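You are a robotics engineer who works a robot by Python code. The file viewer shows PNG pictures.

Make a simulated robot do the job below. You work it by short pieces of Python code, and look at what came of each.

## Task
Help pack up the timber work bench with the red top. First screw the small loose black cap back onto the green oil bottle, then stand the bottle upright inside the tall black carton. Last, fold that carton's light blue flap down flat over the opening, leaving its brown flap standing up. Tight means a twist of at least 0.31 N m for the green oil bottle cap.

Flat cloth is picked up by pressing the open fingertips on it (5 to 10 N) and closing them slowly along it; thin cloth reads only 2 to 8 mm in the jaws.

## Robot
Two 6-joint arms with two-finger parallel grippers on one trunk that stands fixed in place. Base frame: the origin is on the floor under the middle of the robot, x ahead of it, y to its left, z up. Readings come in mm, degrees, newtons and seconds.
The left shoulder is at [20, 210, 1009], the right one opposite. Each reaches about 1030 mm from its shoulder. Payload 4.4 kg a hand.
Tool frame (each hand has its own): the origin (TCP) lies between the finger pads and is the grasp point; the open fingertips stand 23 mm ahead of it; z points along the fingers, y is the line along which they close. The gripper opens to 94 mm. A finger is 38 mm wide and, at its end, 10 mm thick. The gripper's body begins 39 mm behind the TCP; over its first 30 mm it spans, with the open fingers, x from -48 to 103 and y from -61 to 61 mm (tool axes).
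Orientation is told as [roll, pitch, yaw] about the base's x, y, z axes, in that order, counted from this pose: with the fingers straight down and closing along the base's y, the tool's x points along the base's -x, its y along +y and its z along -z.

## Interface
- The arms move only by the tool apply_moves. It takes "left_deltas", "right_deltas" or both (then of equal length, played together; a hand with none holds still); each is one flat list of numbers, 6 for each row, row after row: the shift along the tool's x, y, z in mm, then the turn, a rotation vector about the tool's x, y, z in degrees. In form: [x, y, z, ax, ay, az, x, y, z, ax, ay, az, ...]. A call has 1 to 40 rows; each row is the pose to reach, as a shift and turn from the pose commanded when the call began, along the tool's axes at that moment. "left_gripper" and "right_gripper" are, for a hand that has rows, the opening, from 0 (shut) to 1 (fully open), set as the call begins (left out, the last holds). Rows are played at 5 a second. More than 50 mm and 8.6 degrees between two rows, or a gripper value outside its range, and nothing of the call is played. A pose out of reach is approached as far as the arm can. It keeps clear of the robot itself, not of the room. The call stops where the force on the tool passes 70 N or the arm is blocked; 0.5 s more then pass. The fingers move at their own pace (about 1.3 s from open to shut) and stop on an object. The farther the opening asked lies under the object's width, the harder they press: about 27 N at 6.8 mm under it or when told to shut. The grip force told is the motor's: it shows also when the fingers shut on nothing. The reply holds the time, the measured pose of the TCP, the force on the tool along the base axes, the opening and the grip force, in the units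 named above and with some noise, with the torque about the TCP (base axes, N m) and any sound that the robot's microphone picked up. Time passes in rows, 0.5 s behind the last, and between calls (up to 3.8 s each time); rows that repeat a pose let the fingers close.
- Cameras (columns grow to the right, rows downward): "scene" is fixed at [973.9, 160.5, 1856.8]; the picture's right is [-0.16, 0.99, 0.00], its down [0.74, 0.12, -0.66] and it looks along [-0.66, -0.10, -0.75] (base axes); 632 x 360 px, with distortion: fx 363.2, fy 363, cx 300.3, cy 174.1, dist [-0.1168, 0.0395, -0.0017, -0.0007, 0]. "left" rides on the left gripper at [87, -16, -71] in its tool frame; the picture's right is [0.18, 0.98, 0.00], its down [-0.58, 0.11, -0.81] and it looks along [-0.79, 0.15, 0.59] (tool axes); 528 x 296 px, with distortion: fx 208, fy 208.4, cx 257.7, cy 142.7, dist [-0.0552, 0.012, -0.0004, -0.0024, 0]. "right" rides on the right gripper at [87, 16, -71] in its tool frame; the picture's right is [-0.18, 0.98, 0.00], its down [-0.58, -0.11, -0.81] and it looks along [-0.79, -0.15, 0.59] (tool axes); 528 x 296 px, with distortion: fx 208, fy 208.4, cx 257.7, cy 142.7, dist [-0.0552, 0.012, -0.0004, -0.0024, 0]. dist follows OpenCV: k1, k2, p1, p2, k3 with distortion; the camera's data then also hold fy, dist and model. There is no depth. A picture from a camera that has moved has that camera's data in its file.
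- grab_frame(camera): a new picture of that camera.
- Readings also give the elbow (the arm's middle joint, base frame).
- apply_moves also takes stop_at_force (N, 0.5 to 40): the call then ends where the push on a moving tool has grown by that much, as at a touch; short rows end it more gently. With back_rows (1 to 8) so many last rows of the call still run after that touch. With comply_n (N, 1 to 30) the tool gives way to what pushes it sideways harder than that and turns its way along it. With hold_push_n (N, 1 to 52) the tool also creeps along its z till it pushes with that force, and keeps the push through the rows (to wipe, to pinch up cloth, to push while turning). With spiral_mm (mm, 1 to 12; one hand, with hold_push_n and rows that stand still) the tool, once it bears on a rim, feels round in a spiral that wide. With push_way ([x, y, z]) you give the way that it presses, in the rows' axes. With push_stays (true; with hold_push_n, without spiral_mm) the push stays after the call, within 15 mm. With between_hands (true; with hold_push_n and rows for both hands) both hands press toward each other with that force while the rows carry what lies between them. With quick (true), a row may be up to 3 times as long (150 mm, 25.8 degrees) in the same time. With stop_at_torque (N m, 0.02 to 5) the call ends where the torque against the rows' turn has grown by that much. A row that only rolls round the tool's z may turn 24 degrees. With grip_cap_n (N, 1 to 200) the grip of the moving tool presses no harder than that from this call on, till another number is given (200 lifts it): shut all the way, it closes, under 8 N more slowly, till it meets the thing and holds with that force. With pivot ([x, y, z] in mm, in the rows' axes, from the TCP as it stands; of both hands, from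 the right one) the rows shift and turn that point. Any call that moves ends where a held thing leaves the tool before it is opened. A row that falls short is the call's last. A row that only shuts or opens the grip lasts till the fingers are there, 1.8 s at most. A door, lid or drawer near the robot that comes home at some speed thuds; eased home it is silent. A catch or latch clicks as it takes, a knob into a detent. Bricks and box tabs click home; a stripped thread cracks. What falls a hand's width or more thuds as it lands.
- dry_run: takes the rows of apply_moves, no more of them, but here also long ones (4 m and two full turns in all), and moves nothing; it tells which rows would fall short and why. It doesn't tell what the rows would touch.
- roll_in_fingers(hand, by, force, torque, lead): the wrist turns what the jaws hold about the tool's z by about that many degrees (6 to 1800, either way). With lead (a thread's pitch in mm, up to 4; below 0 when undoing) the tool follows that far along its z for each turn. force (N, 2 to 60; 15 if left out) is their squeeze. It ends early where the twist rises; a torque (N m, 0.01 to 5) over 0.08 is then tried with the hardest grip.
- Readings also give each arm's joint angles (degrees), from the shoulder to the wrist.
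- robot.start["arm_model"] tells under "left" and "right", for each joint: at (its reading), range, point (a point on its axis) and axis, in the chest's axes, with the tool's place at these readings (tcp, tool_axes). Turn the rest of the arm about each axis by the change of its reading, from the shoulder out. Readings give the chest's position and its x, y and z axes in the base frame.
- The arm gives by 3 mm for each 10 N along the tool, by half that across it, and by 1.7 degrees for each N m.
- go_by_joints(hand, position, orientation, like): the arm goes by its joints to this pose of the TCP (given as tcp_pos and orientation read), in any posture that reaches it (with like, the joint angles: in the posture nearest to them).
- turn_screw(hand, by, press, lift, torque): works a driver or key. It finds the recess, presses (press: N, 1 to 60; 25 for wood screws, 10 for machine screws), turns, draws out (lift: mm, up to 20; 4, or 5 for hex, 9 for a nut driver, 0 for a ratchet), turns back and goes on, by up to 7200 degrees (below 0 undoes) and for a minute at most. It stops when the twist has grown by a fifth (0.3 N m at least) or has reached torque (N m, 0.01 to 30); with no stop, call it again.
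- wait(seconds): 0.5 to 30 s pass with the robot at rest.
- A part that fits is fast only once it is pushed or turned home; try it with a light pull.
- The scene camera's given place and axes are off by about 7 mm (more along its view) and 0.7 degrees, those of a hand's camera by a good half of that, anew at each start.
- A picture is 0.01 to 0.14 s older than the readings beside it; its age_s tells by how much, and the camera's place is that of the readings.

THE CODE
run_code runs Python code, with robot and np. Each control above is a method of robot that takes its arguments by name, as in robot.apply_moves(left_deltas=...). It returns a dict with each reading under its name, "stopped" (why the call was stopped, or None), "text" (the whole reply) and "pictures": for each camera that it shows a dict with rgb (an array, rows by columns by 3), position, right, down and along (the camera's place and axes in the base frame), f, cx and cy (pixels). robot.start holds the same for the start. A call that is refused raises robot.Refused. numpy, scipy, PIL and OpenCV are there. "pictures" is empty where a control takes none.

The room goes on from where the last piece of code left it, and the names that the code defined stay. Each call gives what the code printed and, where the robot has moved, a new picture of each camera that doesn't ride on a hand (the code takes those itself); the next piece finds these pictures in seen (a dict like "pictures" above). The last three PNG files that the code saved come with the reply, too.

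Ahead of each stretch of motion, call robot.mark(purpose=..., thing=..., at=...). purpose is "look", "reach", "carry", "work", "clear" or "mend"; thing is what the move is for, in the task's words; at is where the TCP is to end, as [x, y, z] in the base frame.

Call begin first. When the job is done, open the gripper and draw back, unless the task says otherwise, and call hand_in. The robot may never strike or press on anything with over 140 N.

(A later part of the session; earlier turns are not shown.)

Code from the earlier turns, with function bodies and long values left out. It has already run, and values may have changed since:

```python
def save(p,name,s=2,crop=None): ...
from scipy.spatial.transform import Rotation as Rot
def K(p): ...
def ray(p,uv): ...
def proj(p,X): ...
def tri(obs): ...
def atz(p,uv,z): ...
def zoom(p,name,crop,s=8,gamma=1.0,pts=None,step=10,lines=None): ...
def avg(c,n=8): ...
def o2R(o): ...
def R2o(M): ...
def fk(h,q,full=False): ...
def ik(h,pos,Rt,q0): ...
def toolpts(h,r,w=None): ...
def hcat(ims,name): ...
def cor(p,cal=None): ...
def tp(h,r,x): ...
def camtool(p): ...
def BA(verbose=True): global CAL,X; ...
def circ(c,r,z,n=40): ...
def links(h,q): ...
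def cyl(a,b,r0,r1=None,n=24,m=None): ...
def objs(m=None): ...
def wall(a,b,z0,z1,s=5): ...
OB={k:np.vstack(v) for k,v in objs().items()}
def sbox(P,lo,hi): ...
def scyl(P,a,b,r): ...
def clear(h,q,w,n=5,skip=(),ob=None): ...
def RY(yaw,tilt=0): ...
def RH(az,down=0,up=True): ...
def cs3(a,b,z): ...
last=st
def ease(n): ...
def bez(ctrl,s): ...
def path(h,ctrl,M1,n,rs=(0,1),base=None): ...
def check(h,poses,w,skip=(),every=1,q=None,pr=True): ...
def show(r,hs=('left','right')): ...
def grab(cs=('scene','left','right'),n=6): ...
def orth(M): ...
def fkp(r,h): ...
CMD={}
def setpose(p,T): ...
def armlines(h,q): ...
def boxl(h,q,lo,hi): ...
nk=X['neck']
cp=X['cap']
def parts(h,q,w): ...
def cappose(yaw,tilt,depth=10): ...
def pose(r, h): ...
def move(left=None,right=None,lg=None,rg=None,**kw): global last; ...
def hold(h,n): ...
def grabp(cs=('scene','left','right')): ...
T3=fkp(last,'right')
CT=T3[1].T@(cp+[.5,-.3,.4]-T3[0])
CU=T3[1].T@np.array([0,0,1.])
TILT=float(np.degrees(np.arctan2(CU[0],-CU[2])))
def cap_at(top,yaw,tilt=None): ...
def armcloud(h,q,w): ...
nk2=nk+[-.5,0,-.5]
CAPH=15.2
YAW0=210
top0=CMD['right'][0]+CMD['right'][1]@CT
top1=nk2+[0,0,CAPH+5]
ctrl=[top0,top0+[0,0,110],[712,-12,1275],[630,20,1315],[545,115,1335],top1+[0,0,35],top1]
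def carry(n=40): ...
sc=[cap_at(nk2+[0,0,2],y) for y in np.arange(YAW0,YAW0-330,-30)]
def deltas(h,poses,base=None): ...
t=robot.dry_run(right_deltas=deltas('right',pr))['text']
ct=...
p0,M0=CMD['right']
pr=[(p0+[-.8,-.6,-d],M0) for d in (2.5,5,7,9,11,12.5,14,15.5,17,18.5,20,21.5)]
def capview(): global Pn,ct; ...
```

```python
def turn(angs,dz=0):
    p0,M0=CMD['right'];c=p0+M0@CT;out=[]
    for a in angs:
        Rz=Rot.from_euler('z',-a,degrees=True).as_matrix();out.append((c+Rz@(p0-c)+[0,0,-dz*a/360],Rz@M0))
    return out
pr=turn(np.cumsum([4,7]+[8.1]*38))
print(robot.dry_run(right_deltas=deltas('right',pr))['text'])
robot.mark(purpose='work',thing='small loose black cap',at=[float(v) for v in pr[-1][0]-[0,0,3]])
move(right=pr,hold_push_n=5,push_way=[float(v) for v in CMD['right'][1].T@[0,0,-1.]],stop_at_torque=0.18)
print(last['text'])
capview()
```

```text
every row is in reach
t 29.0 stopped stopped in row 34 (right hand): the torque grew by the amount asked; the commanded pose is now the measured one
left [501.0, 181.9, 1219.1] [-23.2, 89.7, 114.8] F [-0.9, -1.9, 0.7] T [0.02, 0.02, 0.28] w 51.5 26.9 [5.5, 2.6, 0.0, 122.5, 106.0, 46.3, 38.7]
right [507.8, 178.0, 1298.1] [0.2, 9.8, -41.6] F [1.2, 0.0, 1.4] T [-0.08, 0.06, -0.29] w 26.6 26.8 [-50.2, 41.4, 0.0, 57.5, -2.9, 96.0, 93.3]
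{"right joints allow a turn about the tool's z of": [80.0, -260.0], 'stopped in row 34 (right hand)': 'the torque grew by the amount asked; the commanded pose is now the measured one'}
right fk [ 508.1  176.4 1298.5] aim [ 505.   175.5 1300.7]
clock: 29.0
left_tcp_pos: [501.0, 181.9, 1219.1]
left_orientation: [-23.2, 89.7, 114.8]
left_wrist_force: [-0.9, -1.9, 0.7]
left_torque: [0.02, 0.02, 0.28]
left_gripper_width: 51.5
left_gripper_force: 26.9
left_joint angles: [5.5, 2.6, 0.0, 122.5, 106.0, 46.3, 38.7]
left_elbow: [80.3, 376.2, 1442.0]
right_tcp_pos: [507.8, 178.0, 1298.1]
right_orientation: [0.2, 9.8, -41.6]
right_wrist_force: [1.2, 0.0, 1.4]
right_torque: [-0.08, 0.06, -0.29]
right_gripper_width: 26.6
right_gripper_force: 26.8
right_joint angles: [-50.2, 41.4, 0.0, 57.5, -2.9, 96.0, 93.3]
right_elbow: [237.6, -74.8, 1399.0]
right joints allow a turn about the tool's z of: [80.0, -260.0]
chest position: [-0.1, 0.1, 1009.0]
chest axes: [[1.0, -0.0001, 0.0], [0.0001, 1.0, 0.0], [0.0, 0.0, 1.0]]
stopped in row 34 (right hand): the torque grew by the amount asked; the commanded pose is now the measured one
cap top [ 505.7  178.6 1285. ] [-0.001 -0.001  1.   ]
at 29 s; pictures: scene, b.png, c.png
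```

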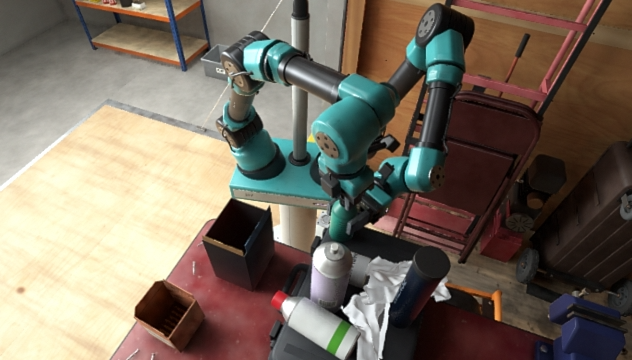

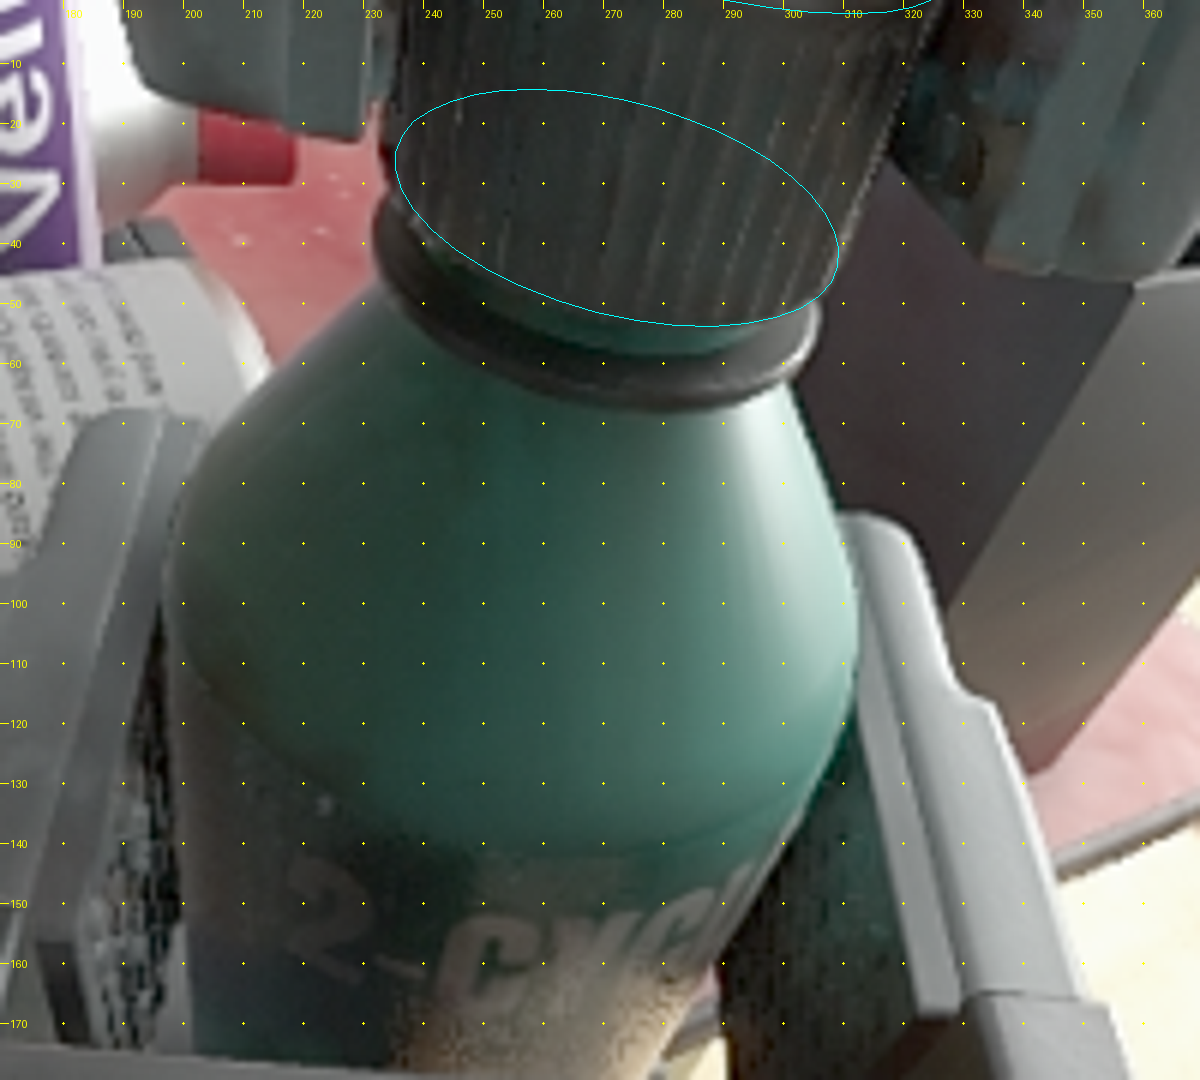

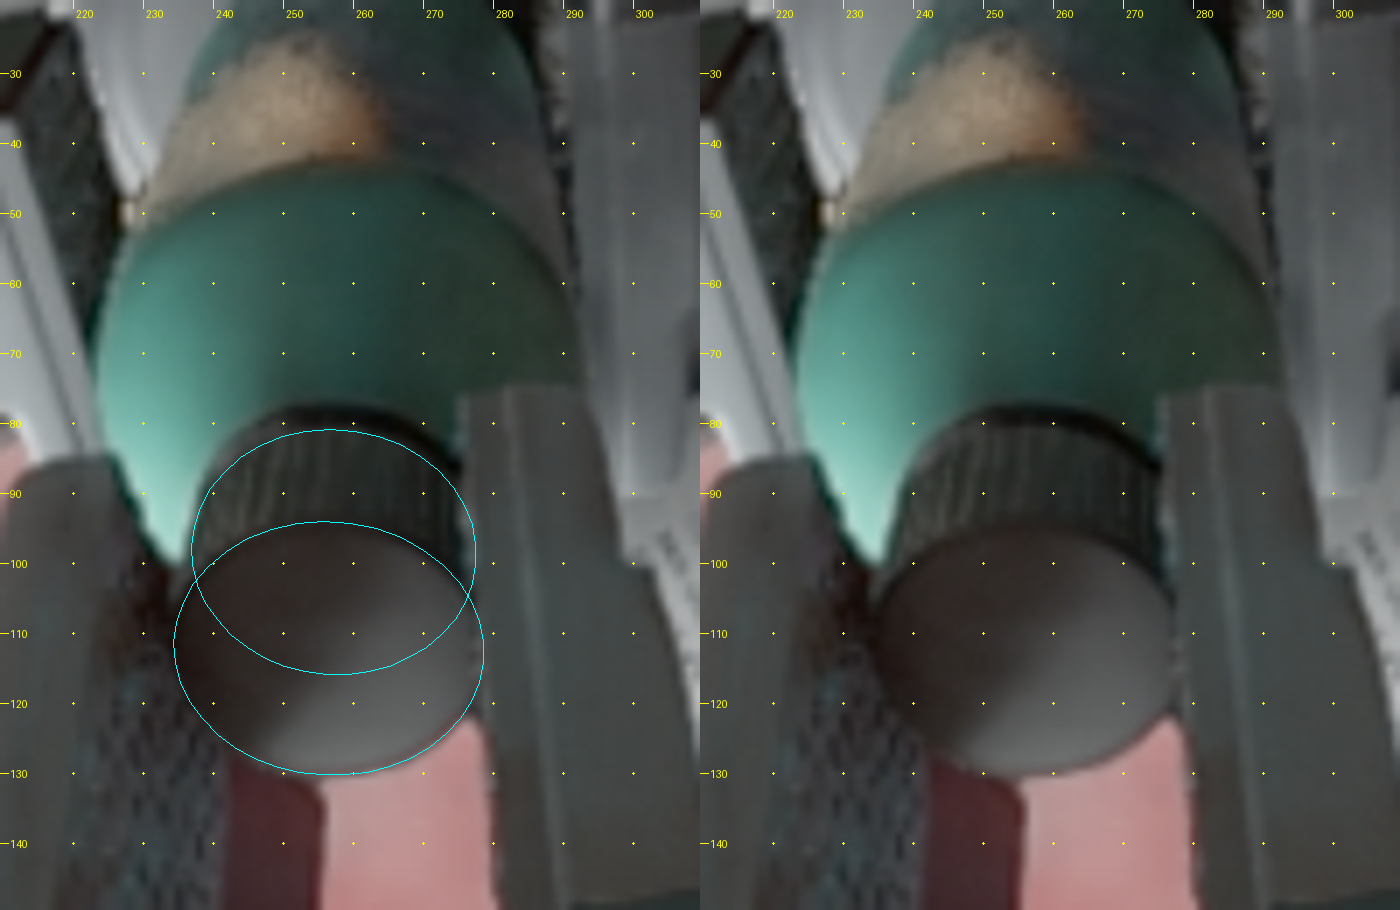

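```python
move(right=turn([1,2,3,4]))
```

```text
t 30.1 stopped None
left [500.9, 181.8, 1219.1] [-14.6, 89.7, 122.4] F [-0.2, -0.2, 0.6] T [-0.03, 0.07, -0.3] w 51.5 26.6 [5.5, 2.8, 0.0, 122.1, 104.5, 47.0, 39.9]
right [507.6, 177.8, 1298.1] [0.0, 9.8, -44.9] F [-0.4, -1.1, 0.1] T [-0.02, -0.01, 0.34] w 26.6 26.9 [-50.3, 41.1, 0.0, 58.0, -3.0, 95.3, 96.4]
{"right joints allow a turn about the tool's z of": [70.0, -270.0]}
right fk [ 507.4  176.8 1298.8] aim [ 508.   176.2 1298.5]
at 30 s; pictures: scene
```

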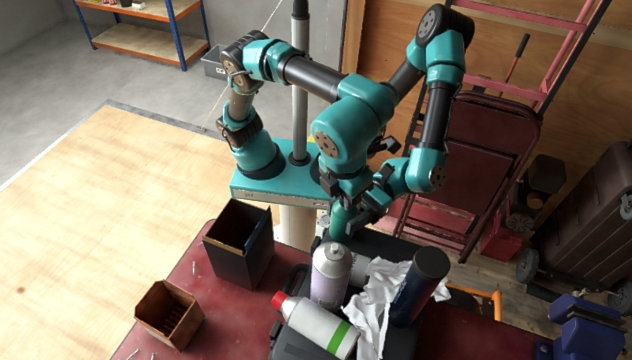

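```python
Pa=grabp(('left',))
move(right=turn([1,2,3,4]))
Pb=grabp(('left',))
hcat([zoom(Pa['left'],'b.png',(190,0,340,180),4.7,0.5),zoom(Pb['left'],'b.png',(190,0,340,180),4.7,0.5)],'b.png')
```

```text
t 31.0 stopped None
left [500.8, 181.7, 1219.1] [-29.3, 89.6, 107.5] F [-0.7, 0.0, 1.3] T [0.01, 0.01, -0.41] w 51.5 26.4 [5.5, 2.8, 0.0, 122.0, 104.4, 47.0, 39.9]
right [507.3, 177.5, 1298.1] [0.0, 9.8, -48.8] F [1.3, 0.1, -0.3] T [0.04, -0.04, 0.4] w 26.6 26.9 [-50.3, 40.7, 0.0, 58.8, -3.1, 94.3, 100.3]
{"right joints allow a turn about the tool's z of": [70.0, -270.0]}
right fk [ 507.3  176.4 1298.1] aim [ 507.8  176.1 1298.5]
at 31 s; pictures: scene, b.png
```

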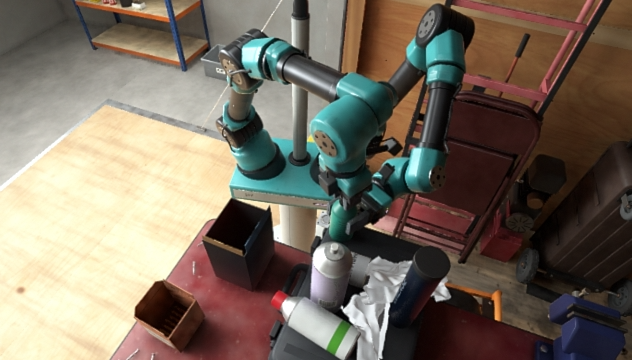

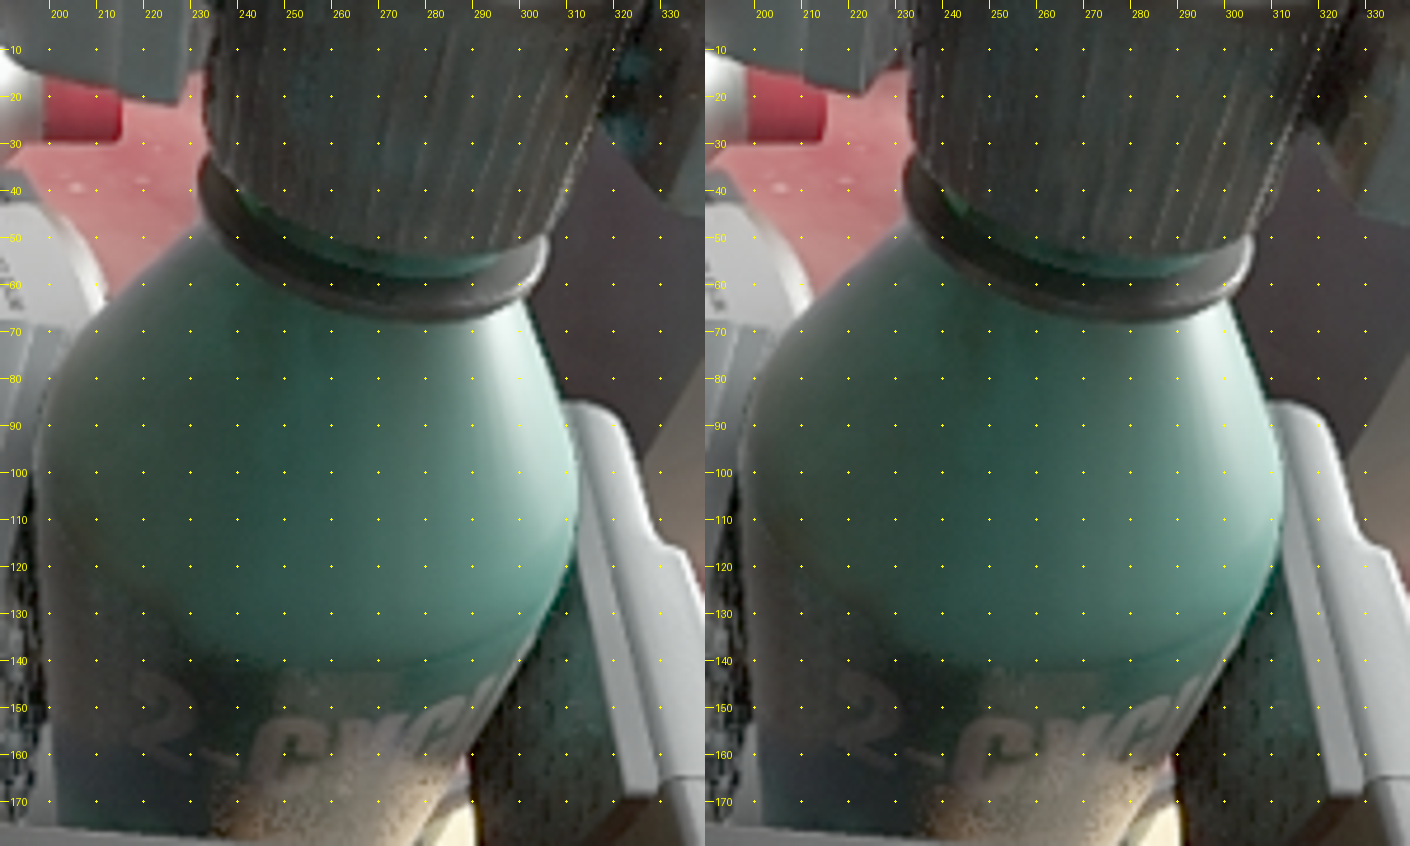

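```python
cs=[X['nr'],X['fr'],X['fl'],X['nl']];CC=np.mean(cs,0);u1=(X['fr']+X['fl']-X['nr']-X['nl']);u1[2]=0;u1/=np.linalg.norm(u1);u2=np.cross([0,0,1],u1);CY=np.degrees(np.arctan2(u1[1],u1[0]));print(CC,u1,CY)
OB['left']=armcloud('left',last['left_joint angles'],80)
for yaw in (-50,-70,-85,CY-90):
  for off in (0,6,12):
    b=CC-off*u1;p,M=cap_at([b[0],b[1],1187],yaw);q,e,mg=ik('right',p,M,[-30,30,0,80,-15,80,140]);print(yaw,off,q,clear('right',q,45,4,skip=['bottle']))
B=CC-8*u1
top0=CMD['right'][0]+CMD['right'][1]@CT
ctrl=[top0,top0+[0,0,70],[510,150,1400],[540,40,1404],[B[0],B[1],1402],[B[0],B[1],1362]]
n=20;u=np.linspace(0,1,600);c=bez(ctrl,u);al=np.r_[0,np.cumsum(np.linalg.norm(np.diff(c,axis=0),axis=1))];s=ease(n)
y0=R2o(CMD['right'][1])[2]
tops=bez(ctrl,np.interp(s*al[-1],al,u))
pr=[cap_at(p,y0+(CY-90-y0)*np.clip((t-.04)/.6,0,1)) for p,t in zip(tops,s)]
check('right',pr,27,skip=['bottle'])
for t in tops: print(t.round(),sorted([(round(float(scyl(P,t-[0,0,133],t-[0,0,35],27).min())),k) for k,P in OB.items() if k!='bottle'])[:2])
print(robot.dry_run(right_deltas=deltas('right',pr))['text'])
```

```text
[ 568.02750163  -37.14329342 1218.1871699 ] [ 0.97052631 -0.24099517  0.        ] -13.945283798287509
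-50 0 [-31.2  29.    0.   83.6  -7.4  79.5  84.5] [(-1, 'body', 'brown'), (0, 'body', 'blue'), (1, 'box', 'brown'), (4, 'f-', 'carton')]
-50 6 [-31.6  28.4   0.   84.6  -7.3  79.   84.9] [(0, 'body', 'blue'), (4, 'body', 'brown'), (4, 'f-', 'carton'), (6, 'box', 'brown')]
-50 12 [-32.   27.8   0.   85.7  -7.3  78.6  85.3] [(0, 'body', 'blue'), (4, 'f-', 'carton'), (10, 'body', 'brown'), (10, 'f+', 'carton')]
-70 0 [-31.3  27.5   0.   85.9  -7.7  75.3 104.4] [(-1, 'body', 'brown'), (7, 'f-', 'carton'), (8, 'body', 'blue'), (11, 'box', 'brown')]
-70 6 [-31.7  26.9   0.   86.9  -7.7  74.9 104.8] [(1, 'body', 'brown'), (7, 'f-', 'carton'), (8, 'body', 'blue'), (13, 'f+', 'carton')]
-70 12 [-32.1  26.4   0.   87.9  -7.6  74.5 105.3] [(7, 'body', 'brown'), (7, 'f-', 'carton'), (8, 'body', 'blue'), (13, 'f+', 'carton')]
-85 0 [-31.5  26.4   0.   87.8  -8.7  72.1 119.8] [(-1, 'body', 'brown'), (12, 'f-', 'carton'), (14, 'f+', 'brown'), (15, 'body', 'carton')]
-85 6 [-31.9  25.8   0.   88.8  -8.7  71.8 120.3] [(3, 'body', 'brown'), (12, 'f-', 'carton'), (16, 'body', 'carton'), (18, 'box', 'carton')]
-85 12 [-32.3  25.3   0.   89.8  -8.6  71.4 120.7] [(8, 'f-', 'carton'), (9, 'body', 'brown'), (15, 'body', 'carton'), (17, 'box', 'carton')]
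-103.9452837982875 0 [-32.1  25.2   0.   90.2 -10.9  68.5 140. ] [(5, 'body', 'brown'), (17, 'body', 'carton'), (19, 'box', 'carton'), (21, 'f+', 'brown')]
-103.9452837982875 6 [-32.5  24.7   0.   91.2 -10.9  68.2 140.5] [(11, 'body', 'brown'), (15, 'body', 'carton'), (18, 'f-', 'carton'), (19, 'box', 'carton')]
-103.9452837982875 12 [-32.9  24.1   0.   92.2 -10.9  67.8 141. ] [(12, 'f-', 'carton'), (16, 'body', 'carton'), (17, 'body', 'brown'), (19, 'box', 'carton')]
0 [ 508.  176. 1306.] d 7 0.1 [-50.  41.  57.  -3.  96. 101.] 0.0 19.5 [(44, 'f-', 'left'), (45, 'f+', 'left')]
1 [ 508.  176. 1316.] d 10 1.2 [-50.  41.  55.  -3.  97. 102.] 0.0 17.9 [(49, 'f-', 'left'), (51, 'f+', 'left')]
2 [ 508.  175. 1328.] d 13 3.5 [-51.  41.  53.  -3.  98. 106.] 0.0 16.5 [(47, 'f-', 'left'), (51, 'f+', 'left')]
3 [ 508.  173. 1343.] d 15 4.1 [-51.  42.  50.  -3. 100. 110.] 0.0 14.6 [(48, 'f-', 'left'), (54, 'f+', 'left')]
4 [ 508.  170. 1359.] d 17 4.6 [-51.  42.  47.  -4. 102. 115.] 0.0 12.5 [(50, 'f-', 'left'), (59, 'f+', 'left')]
5 [ 509.  163. 1376.] d 18 5.1 [-51.  42.  44.  -4. 105. 120.] 0.0 10.3 [(60, 'f-', 'left'), (71, 'f+', 'left')]
6 [ 511.  152. 1392.] d 19 5.4 [-51.  42.  41.  -5. 107. 124.] 0.0 8.4 [(76, 'f-', 'left'), (88, 'f+', 'left')]
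7 [ 515.  135. 1403.] d 20 5.7 [-50.  41.  41.  -6. 107. 129.] 0.0 7.8 [(94, 'f-', 'left'), (108, 'f+', 'left')]
8 [ 519.  116. 1410.] d 21 5.9 [-49.  39.  42.  -6. 107. 133.] 0.0 8.3 [(112, 'f-', 'left'), (121, 'f+', 'spray')]
9 [ 524.   96. 1413.] d 21 6.0 [-48.  38.  44.  -7. 106. 138.] 0.0 9.3 [(121, 'f+', 'spray'), (130, 'f-', 'left')]
10 [ 529.   75. 1415.] d 21 6.0 [-47.  36.  46.  -8. 104. 142.] 0.0 10.5 [(127, 'f+', 'spray'), (149, 'f+', 'blue')]
11 [ 534.   55. 1416.] d 21 5.9 [-46.  34.  49.  -9. 103. 147.] 0.0 11.7 [(135, 'f+', 'spray'), (145, 'f+', 'blue')]
12 [ 540.   35. 1416.] d 20 0.8 [-44.  33.  50.  -9. 103. 146.] 0.0 11.9 [(145, 'f+', 'blue'), (145, 'f+', 'spray')]
13 [ 545.   16. 1416.] d 19 0.0 [-43.  32.  50. -10. 103. 145.] 0.0 11.9 [(146, 'f+', 'blue'), (146, 'f-', 'blue')]
14 [ 5.490e+02 -1.000e+00  1.414e+03] d 18 0.0 [-41.  31.  51. -10. 103. 143.] 0.0 12.2 [(147, 'f+', 'blue'), (147, 'f-', 'blue')]
15 [ 554.  -17. 1410.] d 17 0.0 [-40.  30.  53. -10. 102. 142.] 0.0 12.9 [(145, 'f+', 'blue'), (145, 'f-', 'blue')]
16 [ 557.  -29. 1403.] d 15 0.0 [-39.  29.  55. -10. 101. 141.] 0.0 14.4 [(139, 'f+', 'blue'), (139, 'f-', 'blue')]
17 [ 559.  -35. 1392.] d 12 0.0 [-38.  28.  58. -10.  99. 140.] 0.0 16.3 [(129, 'f+', 'blue'), (130, 'f-', 'blue')]
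18 [ 559.  -38. 1383.] d 10 0.0 [-38.  27.  60. -10.  97. 140.] 0.0 18.1 [(121, 'f+', 'blue'), (121, 'f-', 'blue')]
19 [ 559.  -38. 1375.] d 7 0.0 [-37.  27.  62. -10.  96. 140.] 0.0 19.4 [(114, 'f+', 'blue'), (114, 'f-', 'blue')]
[ 506.  179. 1292.] [(4, 'case'), (13, 'left')]
[ 506.  178. 1302.] [(13, 'left'), (14, 'case')]
[ 506.  178. 1315.] [(12, 'left'), (27, 'case')]
[ 506.  176. 1329.] [(11, 'left'), (32, 'chain')]
[ 507.  173. 1346.] [(9, 'left'), (37, 'chain')]
[ 508.  167. 1363.] [(6, 'left'), (45, 'chain')]
[ 510.  155. 1378.] [(7, 'left'), (53, 'chain')]
[ 514.  139. 1389.] [(18, 'left'), (61, 'chain')]
[ 519.  119. 1396.] [(26, 'left'), (69, 'chain')]
[ 524.   99. 1400.] [(37, 'left'), (52, 'blue')]
[ 530.   78. 1402.] [(35, 'blue'), (52, 'left')]
[ 535.   58. 1403.] [(25, 'blue'), (51, 'carton')]
[ 540.   38. 1403.] [(24, 'blue'), (51, 'carton')]
[ 545.   20. 1403.] [(24, 'blue'), (51, 'carton')]
[ 550.    2. 1401.] [(22, 'blue'), (49, 'carton')]
[ 554.  -13. 1397.] [(19, 'blue'), (45, 'carton')]
[ 558.  -25. 1389.] [(17, 'blue'), (39, 'carton')]
[ 559.  -32. 1379.] [(20, 'blue'), (33, 'carton')]
[ 560.  -35. 1369.] [(22, 'blue'), (27, 'carton')]
[ 560.  -35. 1362.] [(23, 'blue'), (23, 'carton')]
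every row is in reach
at 31 s; pictures: scene
```

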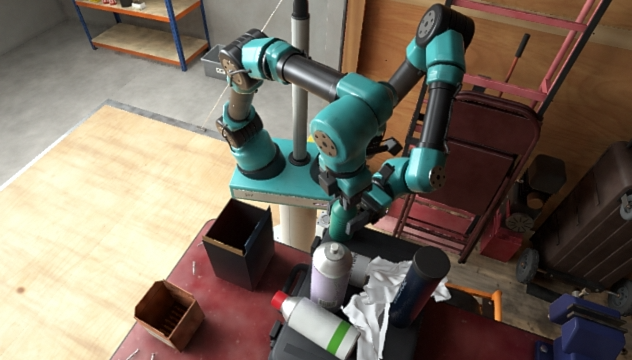

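```python
OB['left']=armcloud('left',last['left_joint angles'],85)
ctrl=[top0,top0+[0,0,70],[512,172,1395],[540,60,1408],[B[0],B[1],1404],[B[0],B[1],1362]]
n=20;c=bez(ctrl,u);al=np.r_[0,np.cumsum(np.linalg.norm(np.diff(c,axis=0),axis=1))];s=ease(n)
tops=bez(ctrl,np.interp(s*al[-1],al,u))
pr=[cap_at(p,y0+(CY-90-y0)*np.clip((t-.04)/.6,0,1)) for p,t in zip(tops,s)]
mc=min(min(float(scyl(P,t-[0,0,133],t-[0,0,35],27).min()) for k,P in OB.items() if k not in('bottle','case')) for t in tops);print(mc)
t=robot.dry_run(right_deltas=deltas('right',pr))['text'];print(t)
if mc>11 and 'every row' in t:
    robot.mark(purpose='clear',thing='green oil bottle',at=[float(v) for v in CMD['left'][0]])
    move(left=hold('left',1),lg=0.9)
    robot.mark(purpose='carry',thing='green oil bottle',at=[float(v) for v in cap_at([B[0],B[1],1188],CY-90)[0]])
    move(right=pr)
    P5=grabp();T=fkp(last,'right');ct=T[0]+T[1]@CT
    Ls=[circ(ct,13.2,ct[2]),circ(ct,26.3,ct[2]-45),circ(ct,26.3,ct[2]-130),np.array(cs+cs[:1])]
    zoom(cor(P5['scene']),'a.png',(160,60,440,310),4,0.7,step=20,lines=Ls)
    zoom(cor(P5['left']),'b.png',(200,0,450,150),5,0.6,step=20,lines=Ls)
    zoom(cor(P5['right']),'c.png',(130,0,400,170),5,0.6,step=20,lines=Ls)
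```

```text
13.108122435551039
every row is in reach
t 32.0 stopped None
left [501.5, 181.6, 1219.1] [-28.0, 89.5, 109.7] F [0.8, -0.1, 0.3] T [0.03, -0.02, -0.02] w 84.6 0.0 [5.4, 2.7, 0.0, 122.4, 105.7, 46.4, 38.9]
right [508.1, 177.6, 1298.0] [0.0, 9.8, -49.4] F [0.2, 0.0, 0.1] T [0.01, 0.02, -0.04] w 26.6 27.0 [-50.2, 40.8, 0.0, 58.6, -3.0, 94.3, 100.9]
{'left_mean force': [-0.16, -0.37, 0.56], 'right_mean force': [-0.15, -0.23, -0.02], "left joints allow a turn about the tool's z of": [210.0, -130.0]}
left fk [ 501.6  182.5 1219.2] aim [ 502.9  182.5 1220. ]
t 36.4 stopped None
left [501.1, 182.2, 1219.3] [-28.6, 89.6, 109.1] F [0.9, -0.2, -0.1] T [-0.02, 0.0, 0.02] w 84.6 0.0 [5.5, 2.6, 0.0, 122.4, 105.6, 46.5, 39.0]
right [561.1, -36.4, 1374.3] [0.2, 9.6, -103.1] F [0.3, 0.2, -1.4] T [-0.01, 0.0, -0.01] w 26.6 27.1 [-37.4, 27.2, 0.0, 61.5, -10.1, 95.8, 139.6]
{"right joints allow a turn about the tool's z of": [30.0, -310.0]}
right fk [ 561.8  -36.9 1375.6] aim [ 559.5  -38.4 1375.5]
at 36 s; pictures: scene, a.png, b.png, c.png
```

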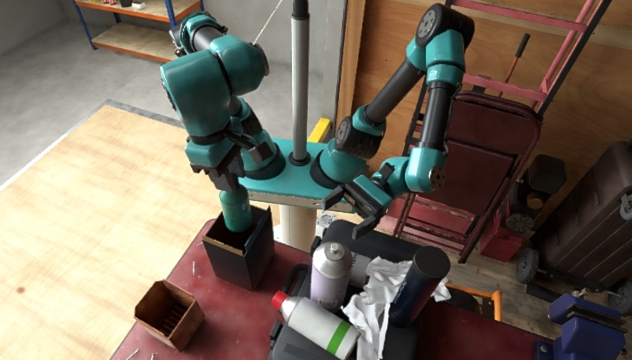

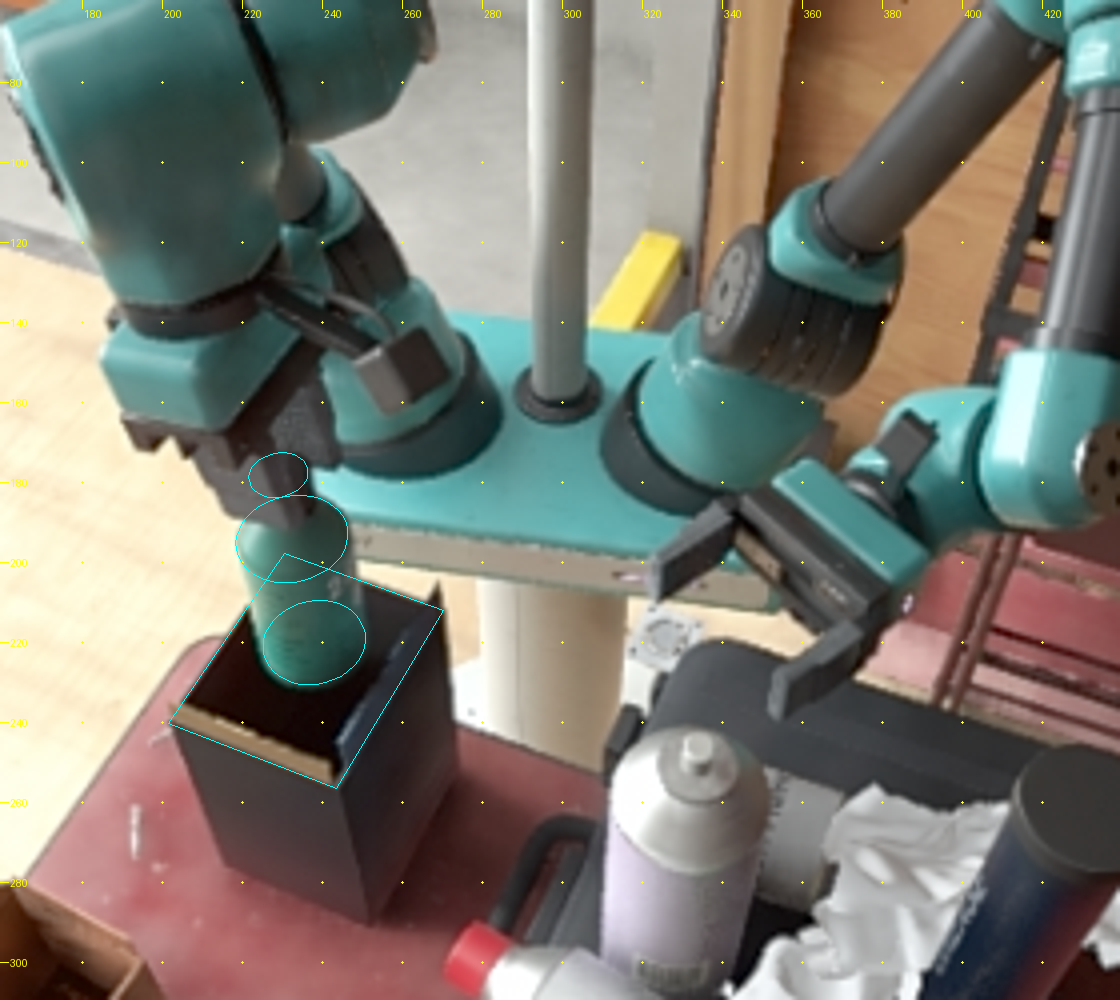

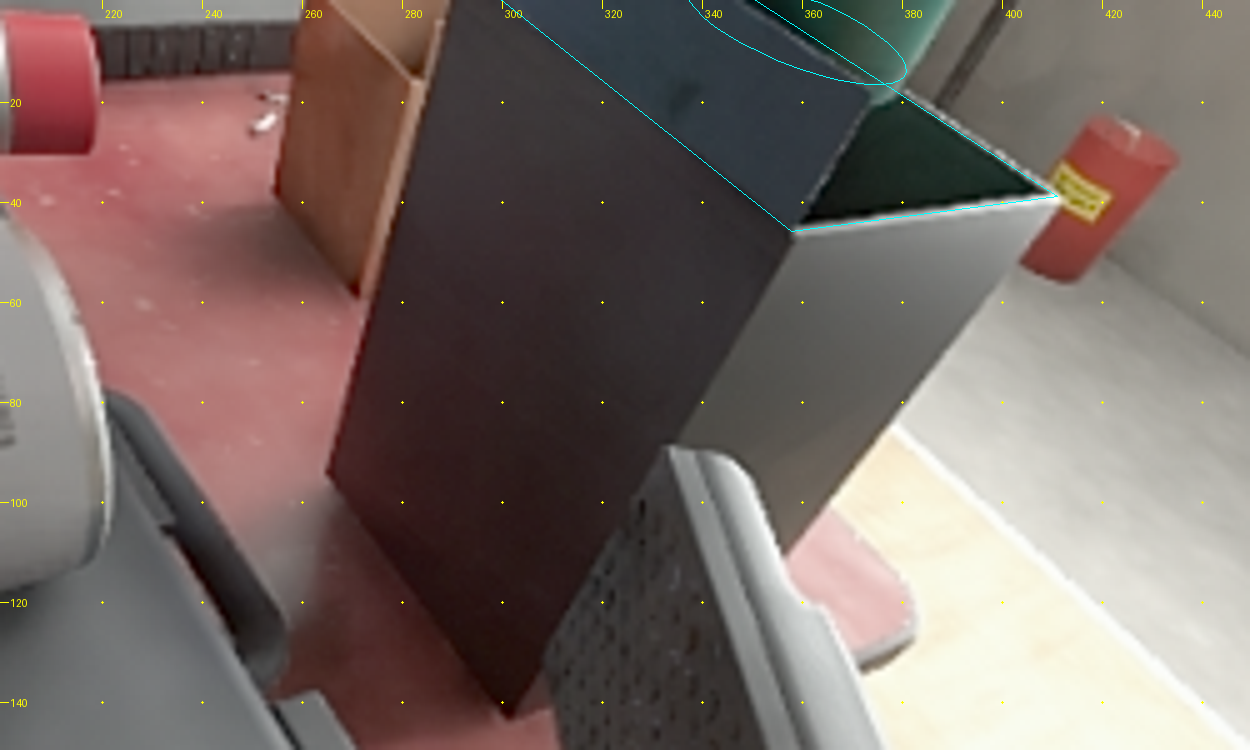

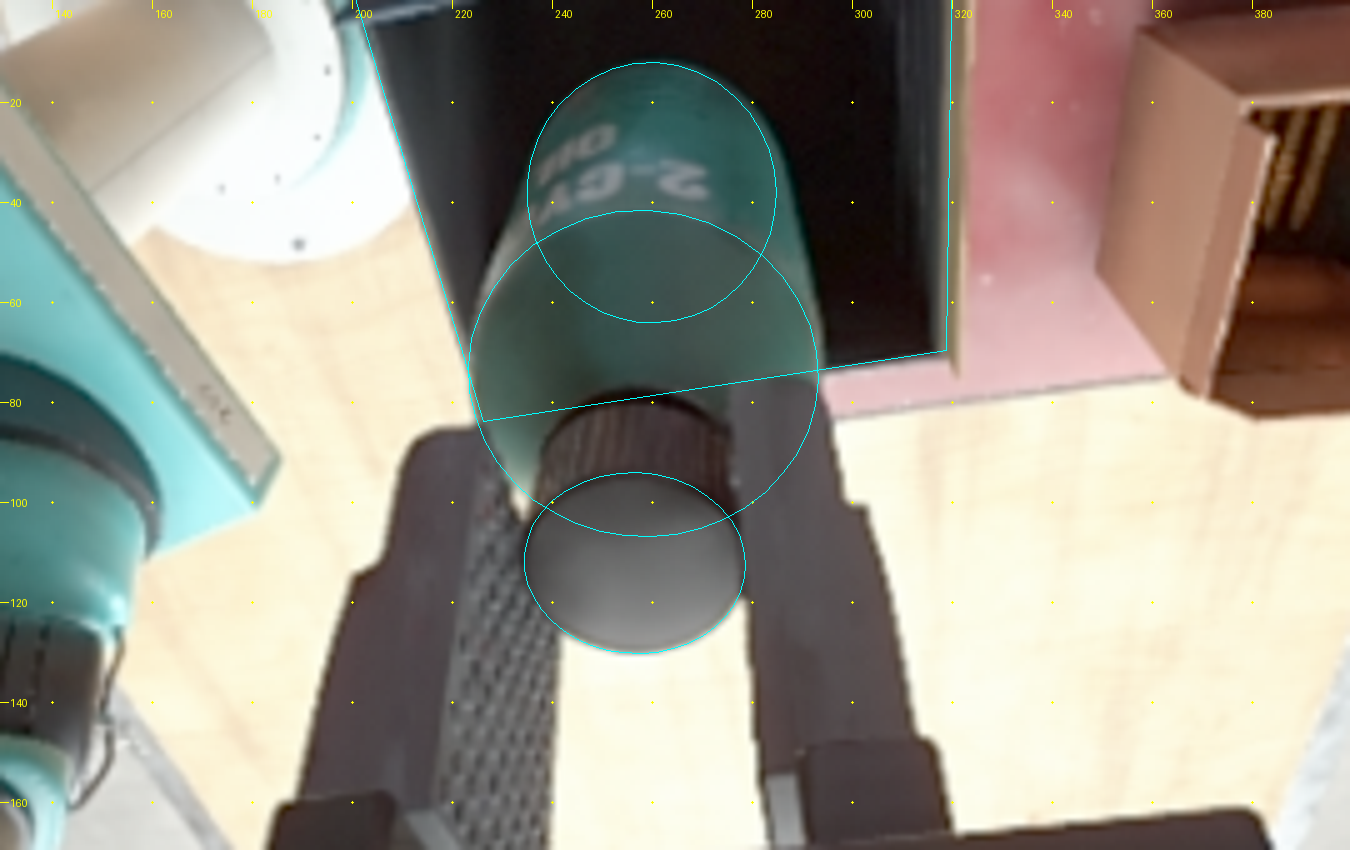

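```python
for h in ('left','right'): CMD[h]=fkp(last,h)
p1,M1=cap_at([B[0],B[1],1206],CY-90)
move(right=path('right',[p1],M1,9))
if not last['stopped'] and last['right_wrist_force'][2]<2:
    move(right=[(p1-[0,0,d],M1) for d in (3,6,9,11,13,15,17,19,21,23)],stop_at_force=4)
P6=grabp();T=fkp(last,'right');ct=T[0]+T[1]@CT;print(ct)
Ls=[circ(ct,13.2,ct[2]),circ(ct,26.3,ct[2]-45),circ(ct,26.3,ct[2]-130),np.array(cs+cs[:1])]
zoom(cor(P6['scene']),'a.png',(160,150,320,310),6,0.6,step=20,lines=Ls[-1:])
zoom(cor(P6['left']),'b.png',(200,0,450,150),5,0.6,step=20,lines=Ls[-1:])
zoom(cor(P6['right']),'c.png',(60,0,460,200),3.5,0.5,step=20,lines=Ls)
```

```text
t 38.5 stopped None
left [501.1, 182.3, 1219.3] [-28.6, 89.6, 109.1] F [-0.7, 0.1, 0.5] T [0.0, -0.01, 0.02] w 84.6 0.1 [5.5, 2.6, 0.0, 122.4, 105.6, 46.5, 39.0]
right [559.8, -38.7, 1220.2] [0.0, 10.0, -104.2] F [-0.3, -0.9, -1.2] T [-0.02, -0.04, 0.04] w 26.6 27.3 [-33.2, 24.0, 0.0, 89.4, -10.6, 70.5, 140.9]
{"right joints allow a turn about the tool's z of": [30.0, -310.0]}
right fk [ 558.5  -38.6 1219.3] aim [ 559.5  -38.4 1219.5]
t 40.4 stopped stopped in row 7 (right hand): the force on the tool changed by as much as was asked; the commanded pose now lies on the row's line, as far along as the tool got
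left [501.0, 182.3, 1219.3] [-28.6, 89.6, 109.1] F [0.8, 0.3, -0.6] T [0.02, -0.01, -0.01] w 84.6 0.1 [5.5, 2.6, 0.0, 122.4, 105.6, 46.4, 39.0]
right [559.3, -39.7, 1208.4] [0.0, 10.1, -104.2] F [0.6, -0.6, 0.1] T [-0.05, -0.02, -0.01] w 26.6 26.9 [-32.9, 24.2, 0.0, 90.8, -10.8, 68.8, 140.9]
{"right joints allow a turn about the tool's z of": [30.0, -310.0], 'stopped in row 7 (right hand)': "the force on the tool changed by as much as was asked; the commanded pose now lies on the row's line, as far along as the tool got"}
right fk [ 559.   -38.2 1208.2] aim [ 559.5  -38.4 1196.5]
[ 559.8671661   -34.99607706 1194.70902441]
at 40 s; pictures: scene, a.png, b.png, c.png
```

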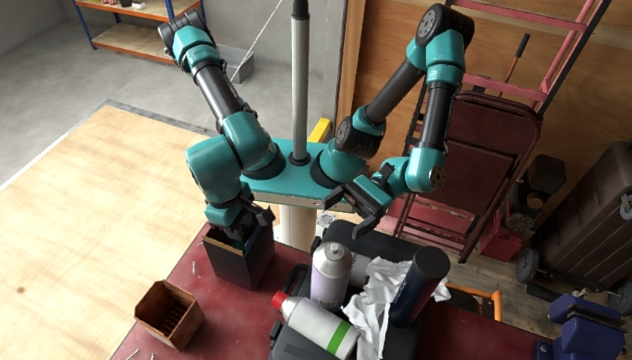

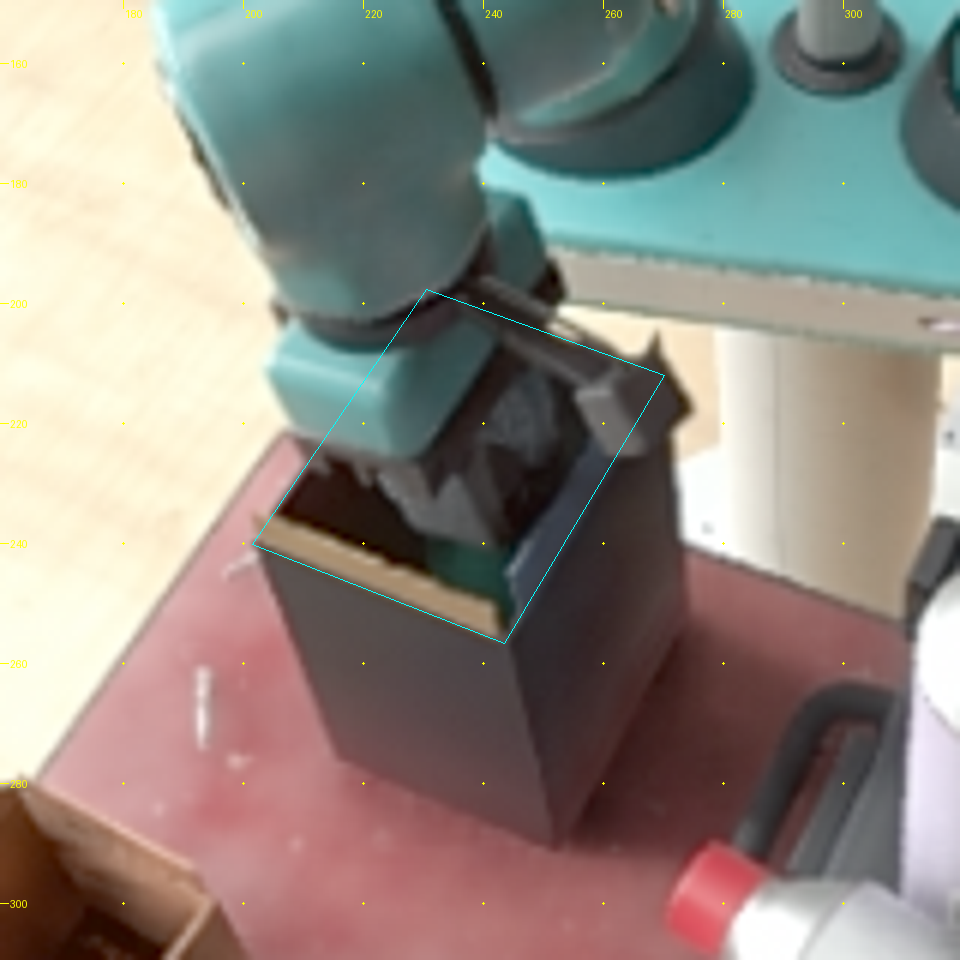

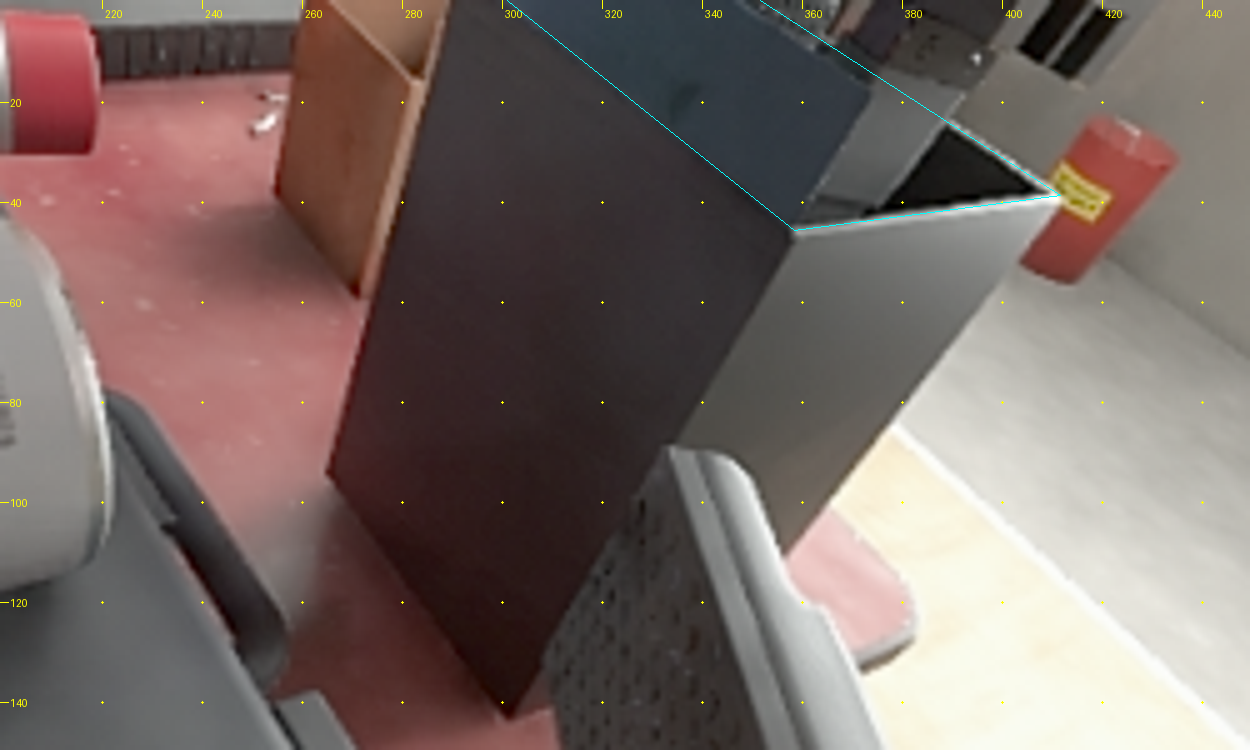

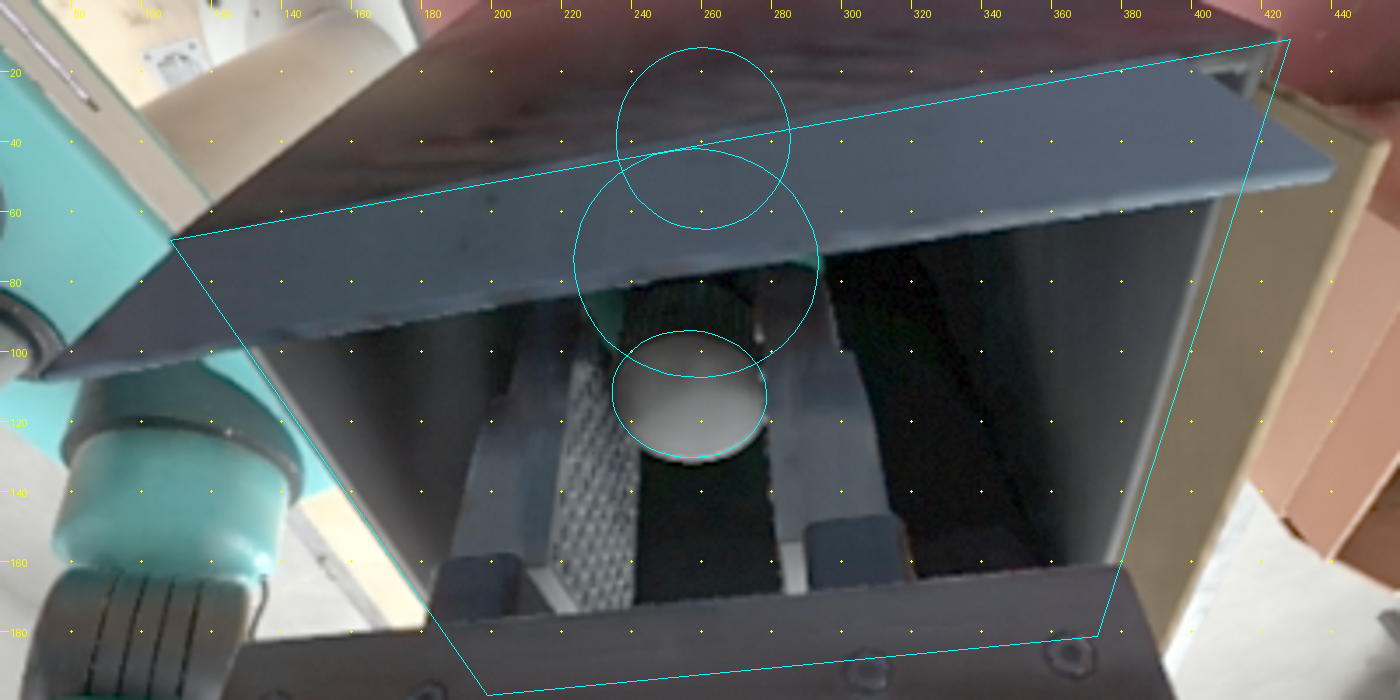

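```python
OB.pop('left',None)
OB['bottle']=np.vstack(cyl([*ct[:2],1057],[*ct[:2],1150],26.5)+cyl([*ct[:2],1150],[*ct[:2],1176],26.5,13)+cyl([*ct[:2],1176],ct,13.3))
Mb=RY(CY-90,10);wr_=(X['nr']+X['fr'])/2-5*u1;cornerR=wr_-1.0*u2;cornerR[2]=1203;pb=cornerR-Mb@[18.5,0,23]
qb,e,mg=ik('right',pb,Mb,last['right_joint angles']);print(pb,qb,clear('right',qb,48,4))
RC={'right':armcloud('right',qb,48)}
H=(X['nl']+X['fl'])/2-8*u1;H[2]=1218.6;print(H)
def lpose(M,uu,v): return H-u2*uu+[0,0,v]-M@np.array([-18.5,0,23.]),M
for az in (-60,-70,-80,-90):
  for dn in (20,30,40):
    M=RH(az,dn)
    for uv in ((-35,16),(20,-3)):
        p,_=lpose(M,*uv);q,e,mg=ik('left',p,M,[-10,20,0,90,60,60,60]);print(az,dn,uv,q,mg,clear('left',q,0,2,skip=['blue','carton','bottle']),clear('left',q,0,1,ob=RC))
```

```text
[ 546.03842115 -105.73865204 1222.43808703] [-28.5  18.8   0.   93.6 -10.8  70.8 135.9] [(1, 'f+', 'carton'), (1, 'f-', 'carton'), (27, 'f+', 'brown'), (32, 'body', 'brown')]
[ 571.80555482   12.05631926 1218.6       ]
-60 20 (-35, 16) [-18.2  13.    0.   99.2  56.4  34.3  93. ] 47.8 [(43, 'box', 'chain'), (46, 'body', 'chain')] [(51, 'f+', 'right')]
-60 20 (20, -3) [-22.9  15.    0.  102.   61.5  28.   89.3] 45.0 [(49, 'f-', 'brown'), (58, 'f+', 'brown')] [(46, 'f+', 'right')]
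-60 30 (-35, 16) [-22.7  13.4   0.   97.5  35.   34.4 114.2] 49.5 [(47, 'body', 'spray'), (52, 'box', 'chain')] [(50, 'f+', 'right')]
-60 30 (20, -3) [-27.9  15.3   0.  100.7  35.6  27.5 116. ] 46.3 [(44, 'f-', 'brown'), (53, 'f+', 'brown')] [(30, 'cam', 'right')]
-60 40 (-35, 16) [-26.1  14.7   0.   95.6  17.9  39.  130.9] 41.1 [(47, 'body', 'spray'), (55, 'f-', 'brown')] [(49, 'f+', 'right')]
-60 40 (20, -3) [-31.2  16.5   0.   99.1  15.8  32.5 135.8] 36.2 [(40, 'f-', 'brown'), (49, 'f+', 'brown')] [(13, 'cam', 'right')]
-70 20 (-35, 16) [-15.9  15.6   0.   94.7  55.5  46.4  89.9] 52.3 [(34, 'body', 'spray'), (34, 'box', 'chain')] [(52, 'f+', 'right')]
-70 20 (20, -3) [-20.6  17.2   0.   98.   59.2  40.1  87.2] 49.0 [(49, 'f-', 'brown'), (54, 'body', 'chain')] [(45, 'f+', 'right')]
-70 30 (-35, 16) [-20.1  15.8   0.   92.7  39.3  46.  104.9] 54.3 [(35, 'body', 'spray'), (46, 'box', 'chain')] [(49, 'f+', 'right')]
-70 30 (20, -3) [-25.   17.4   0.   96.1  40.7  39.2 105.4] 50.9 [(45, 'f-', 'brown'), (56, 'f+', 'brown')] [(30, 'cam', 'right')]
-70 40 (-35, 16) [-23.8  16.8   0.   90.7  24.5  48.7 118.3] 53.7 [(35, 'body', 'spray'), (49, 'flange', 'spray')] [(49, 'f+', 'right')]
-70 40 (20, -3) [-28.6  18.4   0.   94.3  24.1  42.2 121.2] 50.8 [(42, 'f-', 'brown'), (52, 'f+', 'brown')] [(12, 'cam', 'right')]
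-80 20 (-35, 16) [-14.3  18.7   0.   89.7  54.1  58.1  87.5] 56.9 [(18, 'body', 'spray'), (28, 'box', 'chain')] [(54, 'f+', 'right')]
-80 20 (20, -3) [-18.9  20.1   0.   93.3  57.   51.8  85.4] 53.7 [(44, 'wrist', 'chain'), (47, 'flange', 'chain')] [(46, 'f+', 'right')]
-80 30 (-35, 16) [-18.3  18.7   0.   87.7  40.9  57.2  98.6] 57.8 [(19, 'body', 'spray'), (31, 'flange', 'spray')] [(50, 'f+', 'right')]
-80 30 (20, -3) [-22.9  20.    0.   91.4  42.5  50.6  98.6] 55.6 [(47, 'f-', 'brown'), (48, 'wrist', 'spray')] [(30, 'cam', 'right')]
-80 40 (-35, 16) [-22.   19.3   0.   86.   28.2  58.5 109. ] 56.5 [(20, 'body', 'spray'), (36, 'flange', 'spray')] [(50, 'f+', 'right')]
-80 40 (20, -3) [-26.7  20.7   0.   89.6  28.6  52.  110.8] 57.4 [(44, 'f-', 'brown'), (47, 'wrist', 'spray')] [(12, 'cam', 'right')]
-90 20 (-35, 16) [-13.4  22.2   0.   84.1  52.7  69.4  85.6] 45.6 [(1, 'body', 'spray'), (11, 'flange', 'spray')] [(55, 'f+', 'right')]
-90 20 (20, -3) [-17.9  23.3   0.   88.1  54.8  63.1  83.9] 51.9 [(21, 'wrist', 'spray'), (25, 'flange', 'spray')] [(45, 'f+', 'right')]
-90 30 (-35, 16) [-17.1  21.9   0.   82.5  41.4  68.1  93.6] 46.9 [(5, 'body', 'spray'), (14, 'flange', 'spray')] [(52, 'f+', 'right')]
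-90 30 (20, -3) [-21.6  23.    0.   86.4  42.8  61.5  93.4] 53.5 [(20, 'wrist', 'spray'), (30, 'flange', 'spray')] [(30, 'cam', 'right')]
-90 40 (-35, 16) [-20.8  22.1   0.   81.1  30.2  68.3 101.5] 46.7 [(10, 'body', 'spray'), (23, 'flange', 'spray')] [(50, 'f+', 'right')]
-90 40 (20, -3) [-25.2  23.3   0.   84.9  30.8  61.8 102.8] 53.2 [(26, 'wrist', 'spray'), (45, 'flange', 'spray')] [(12, 'cam', 'right')]
at 40 s; pictures: none, as the robot has not moved
```

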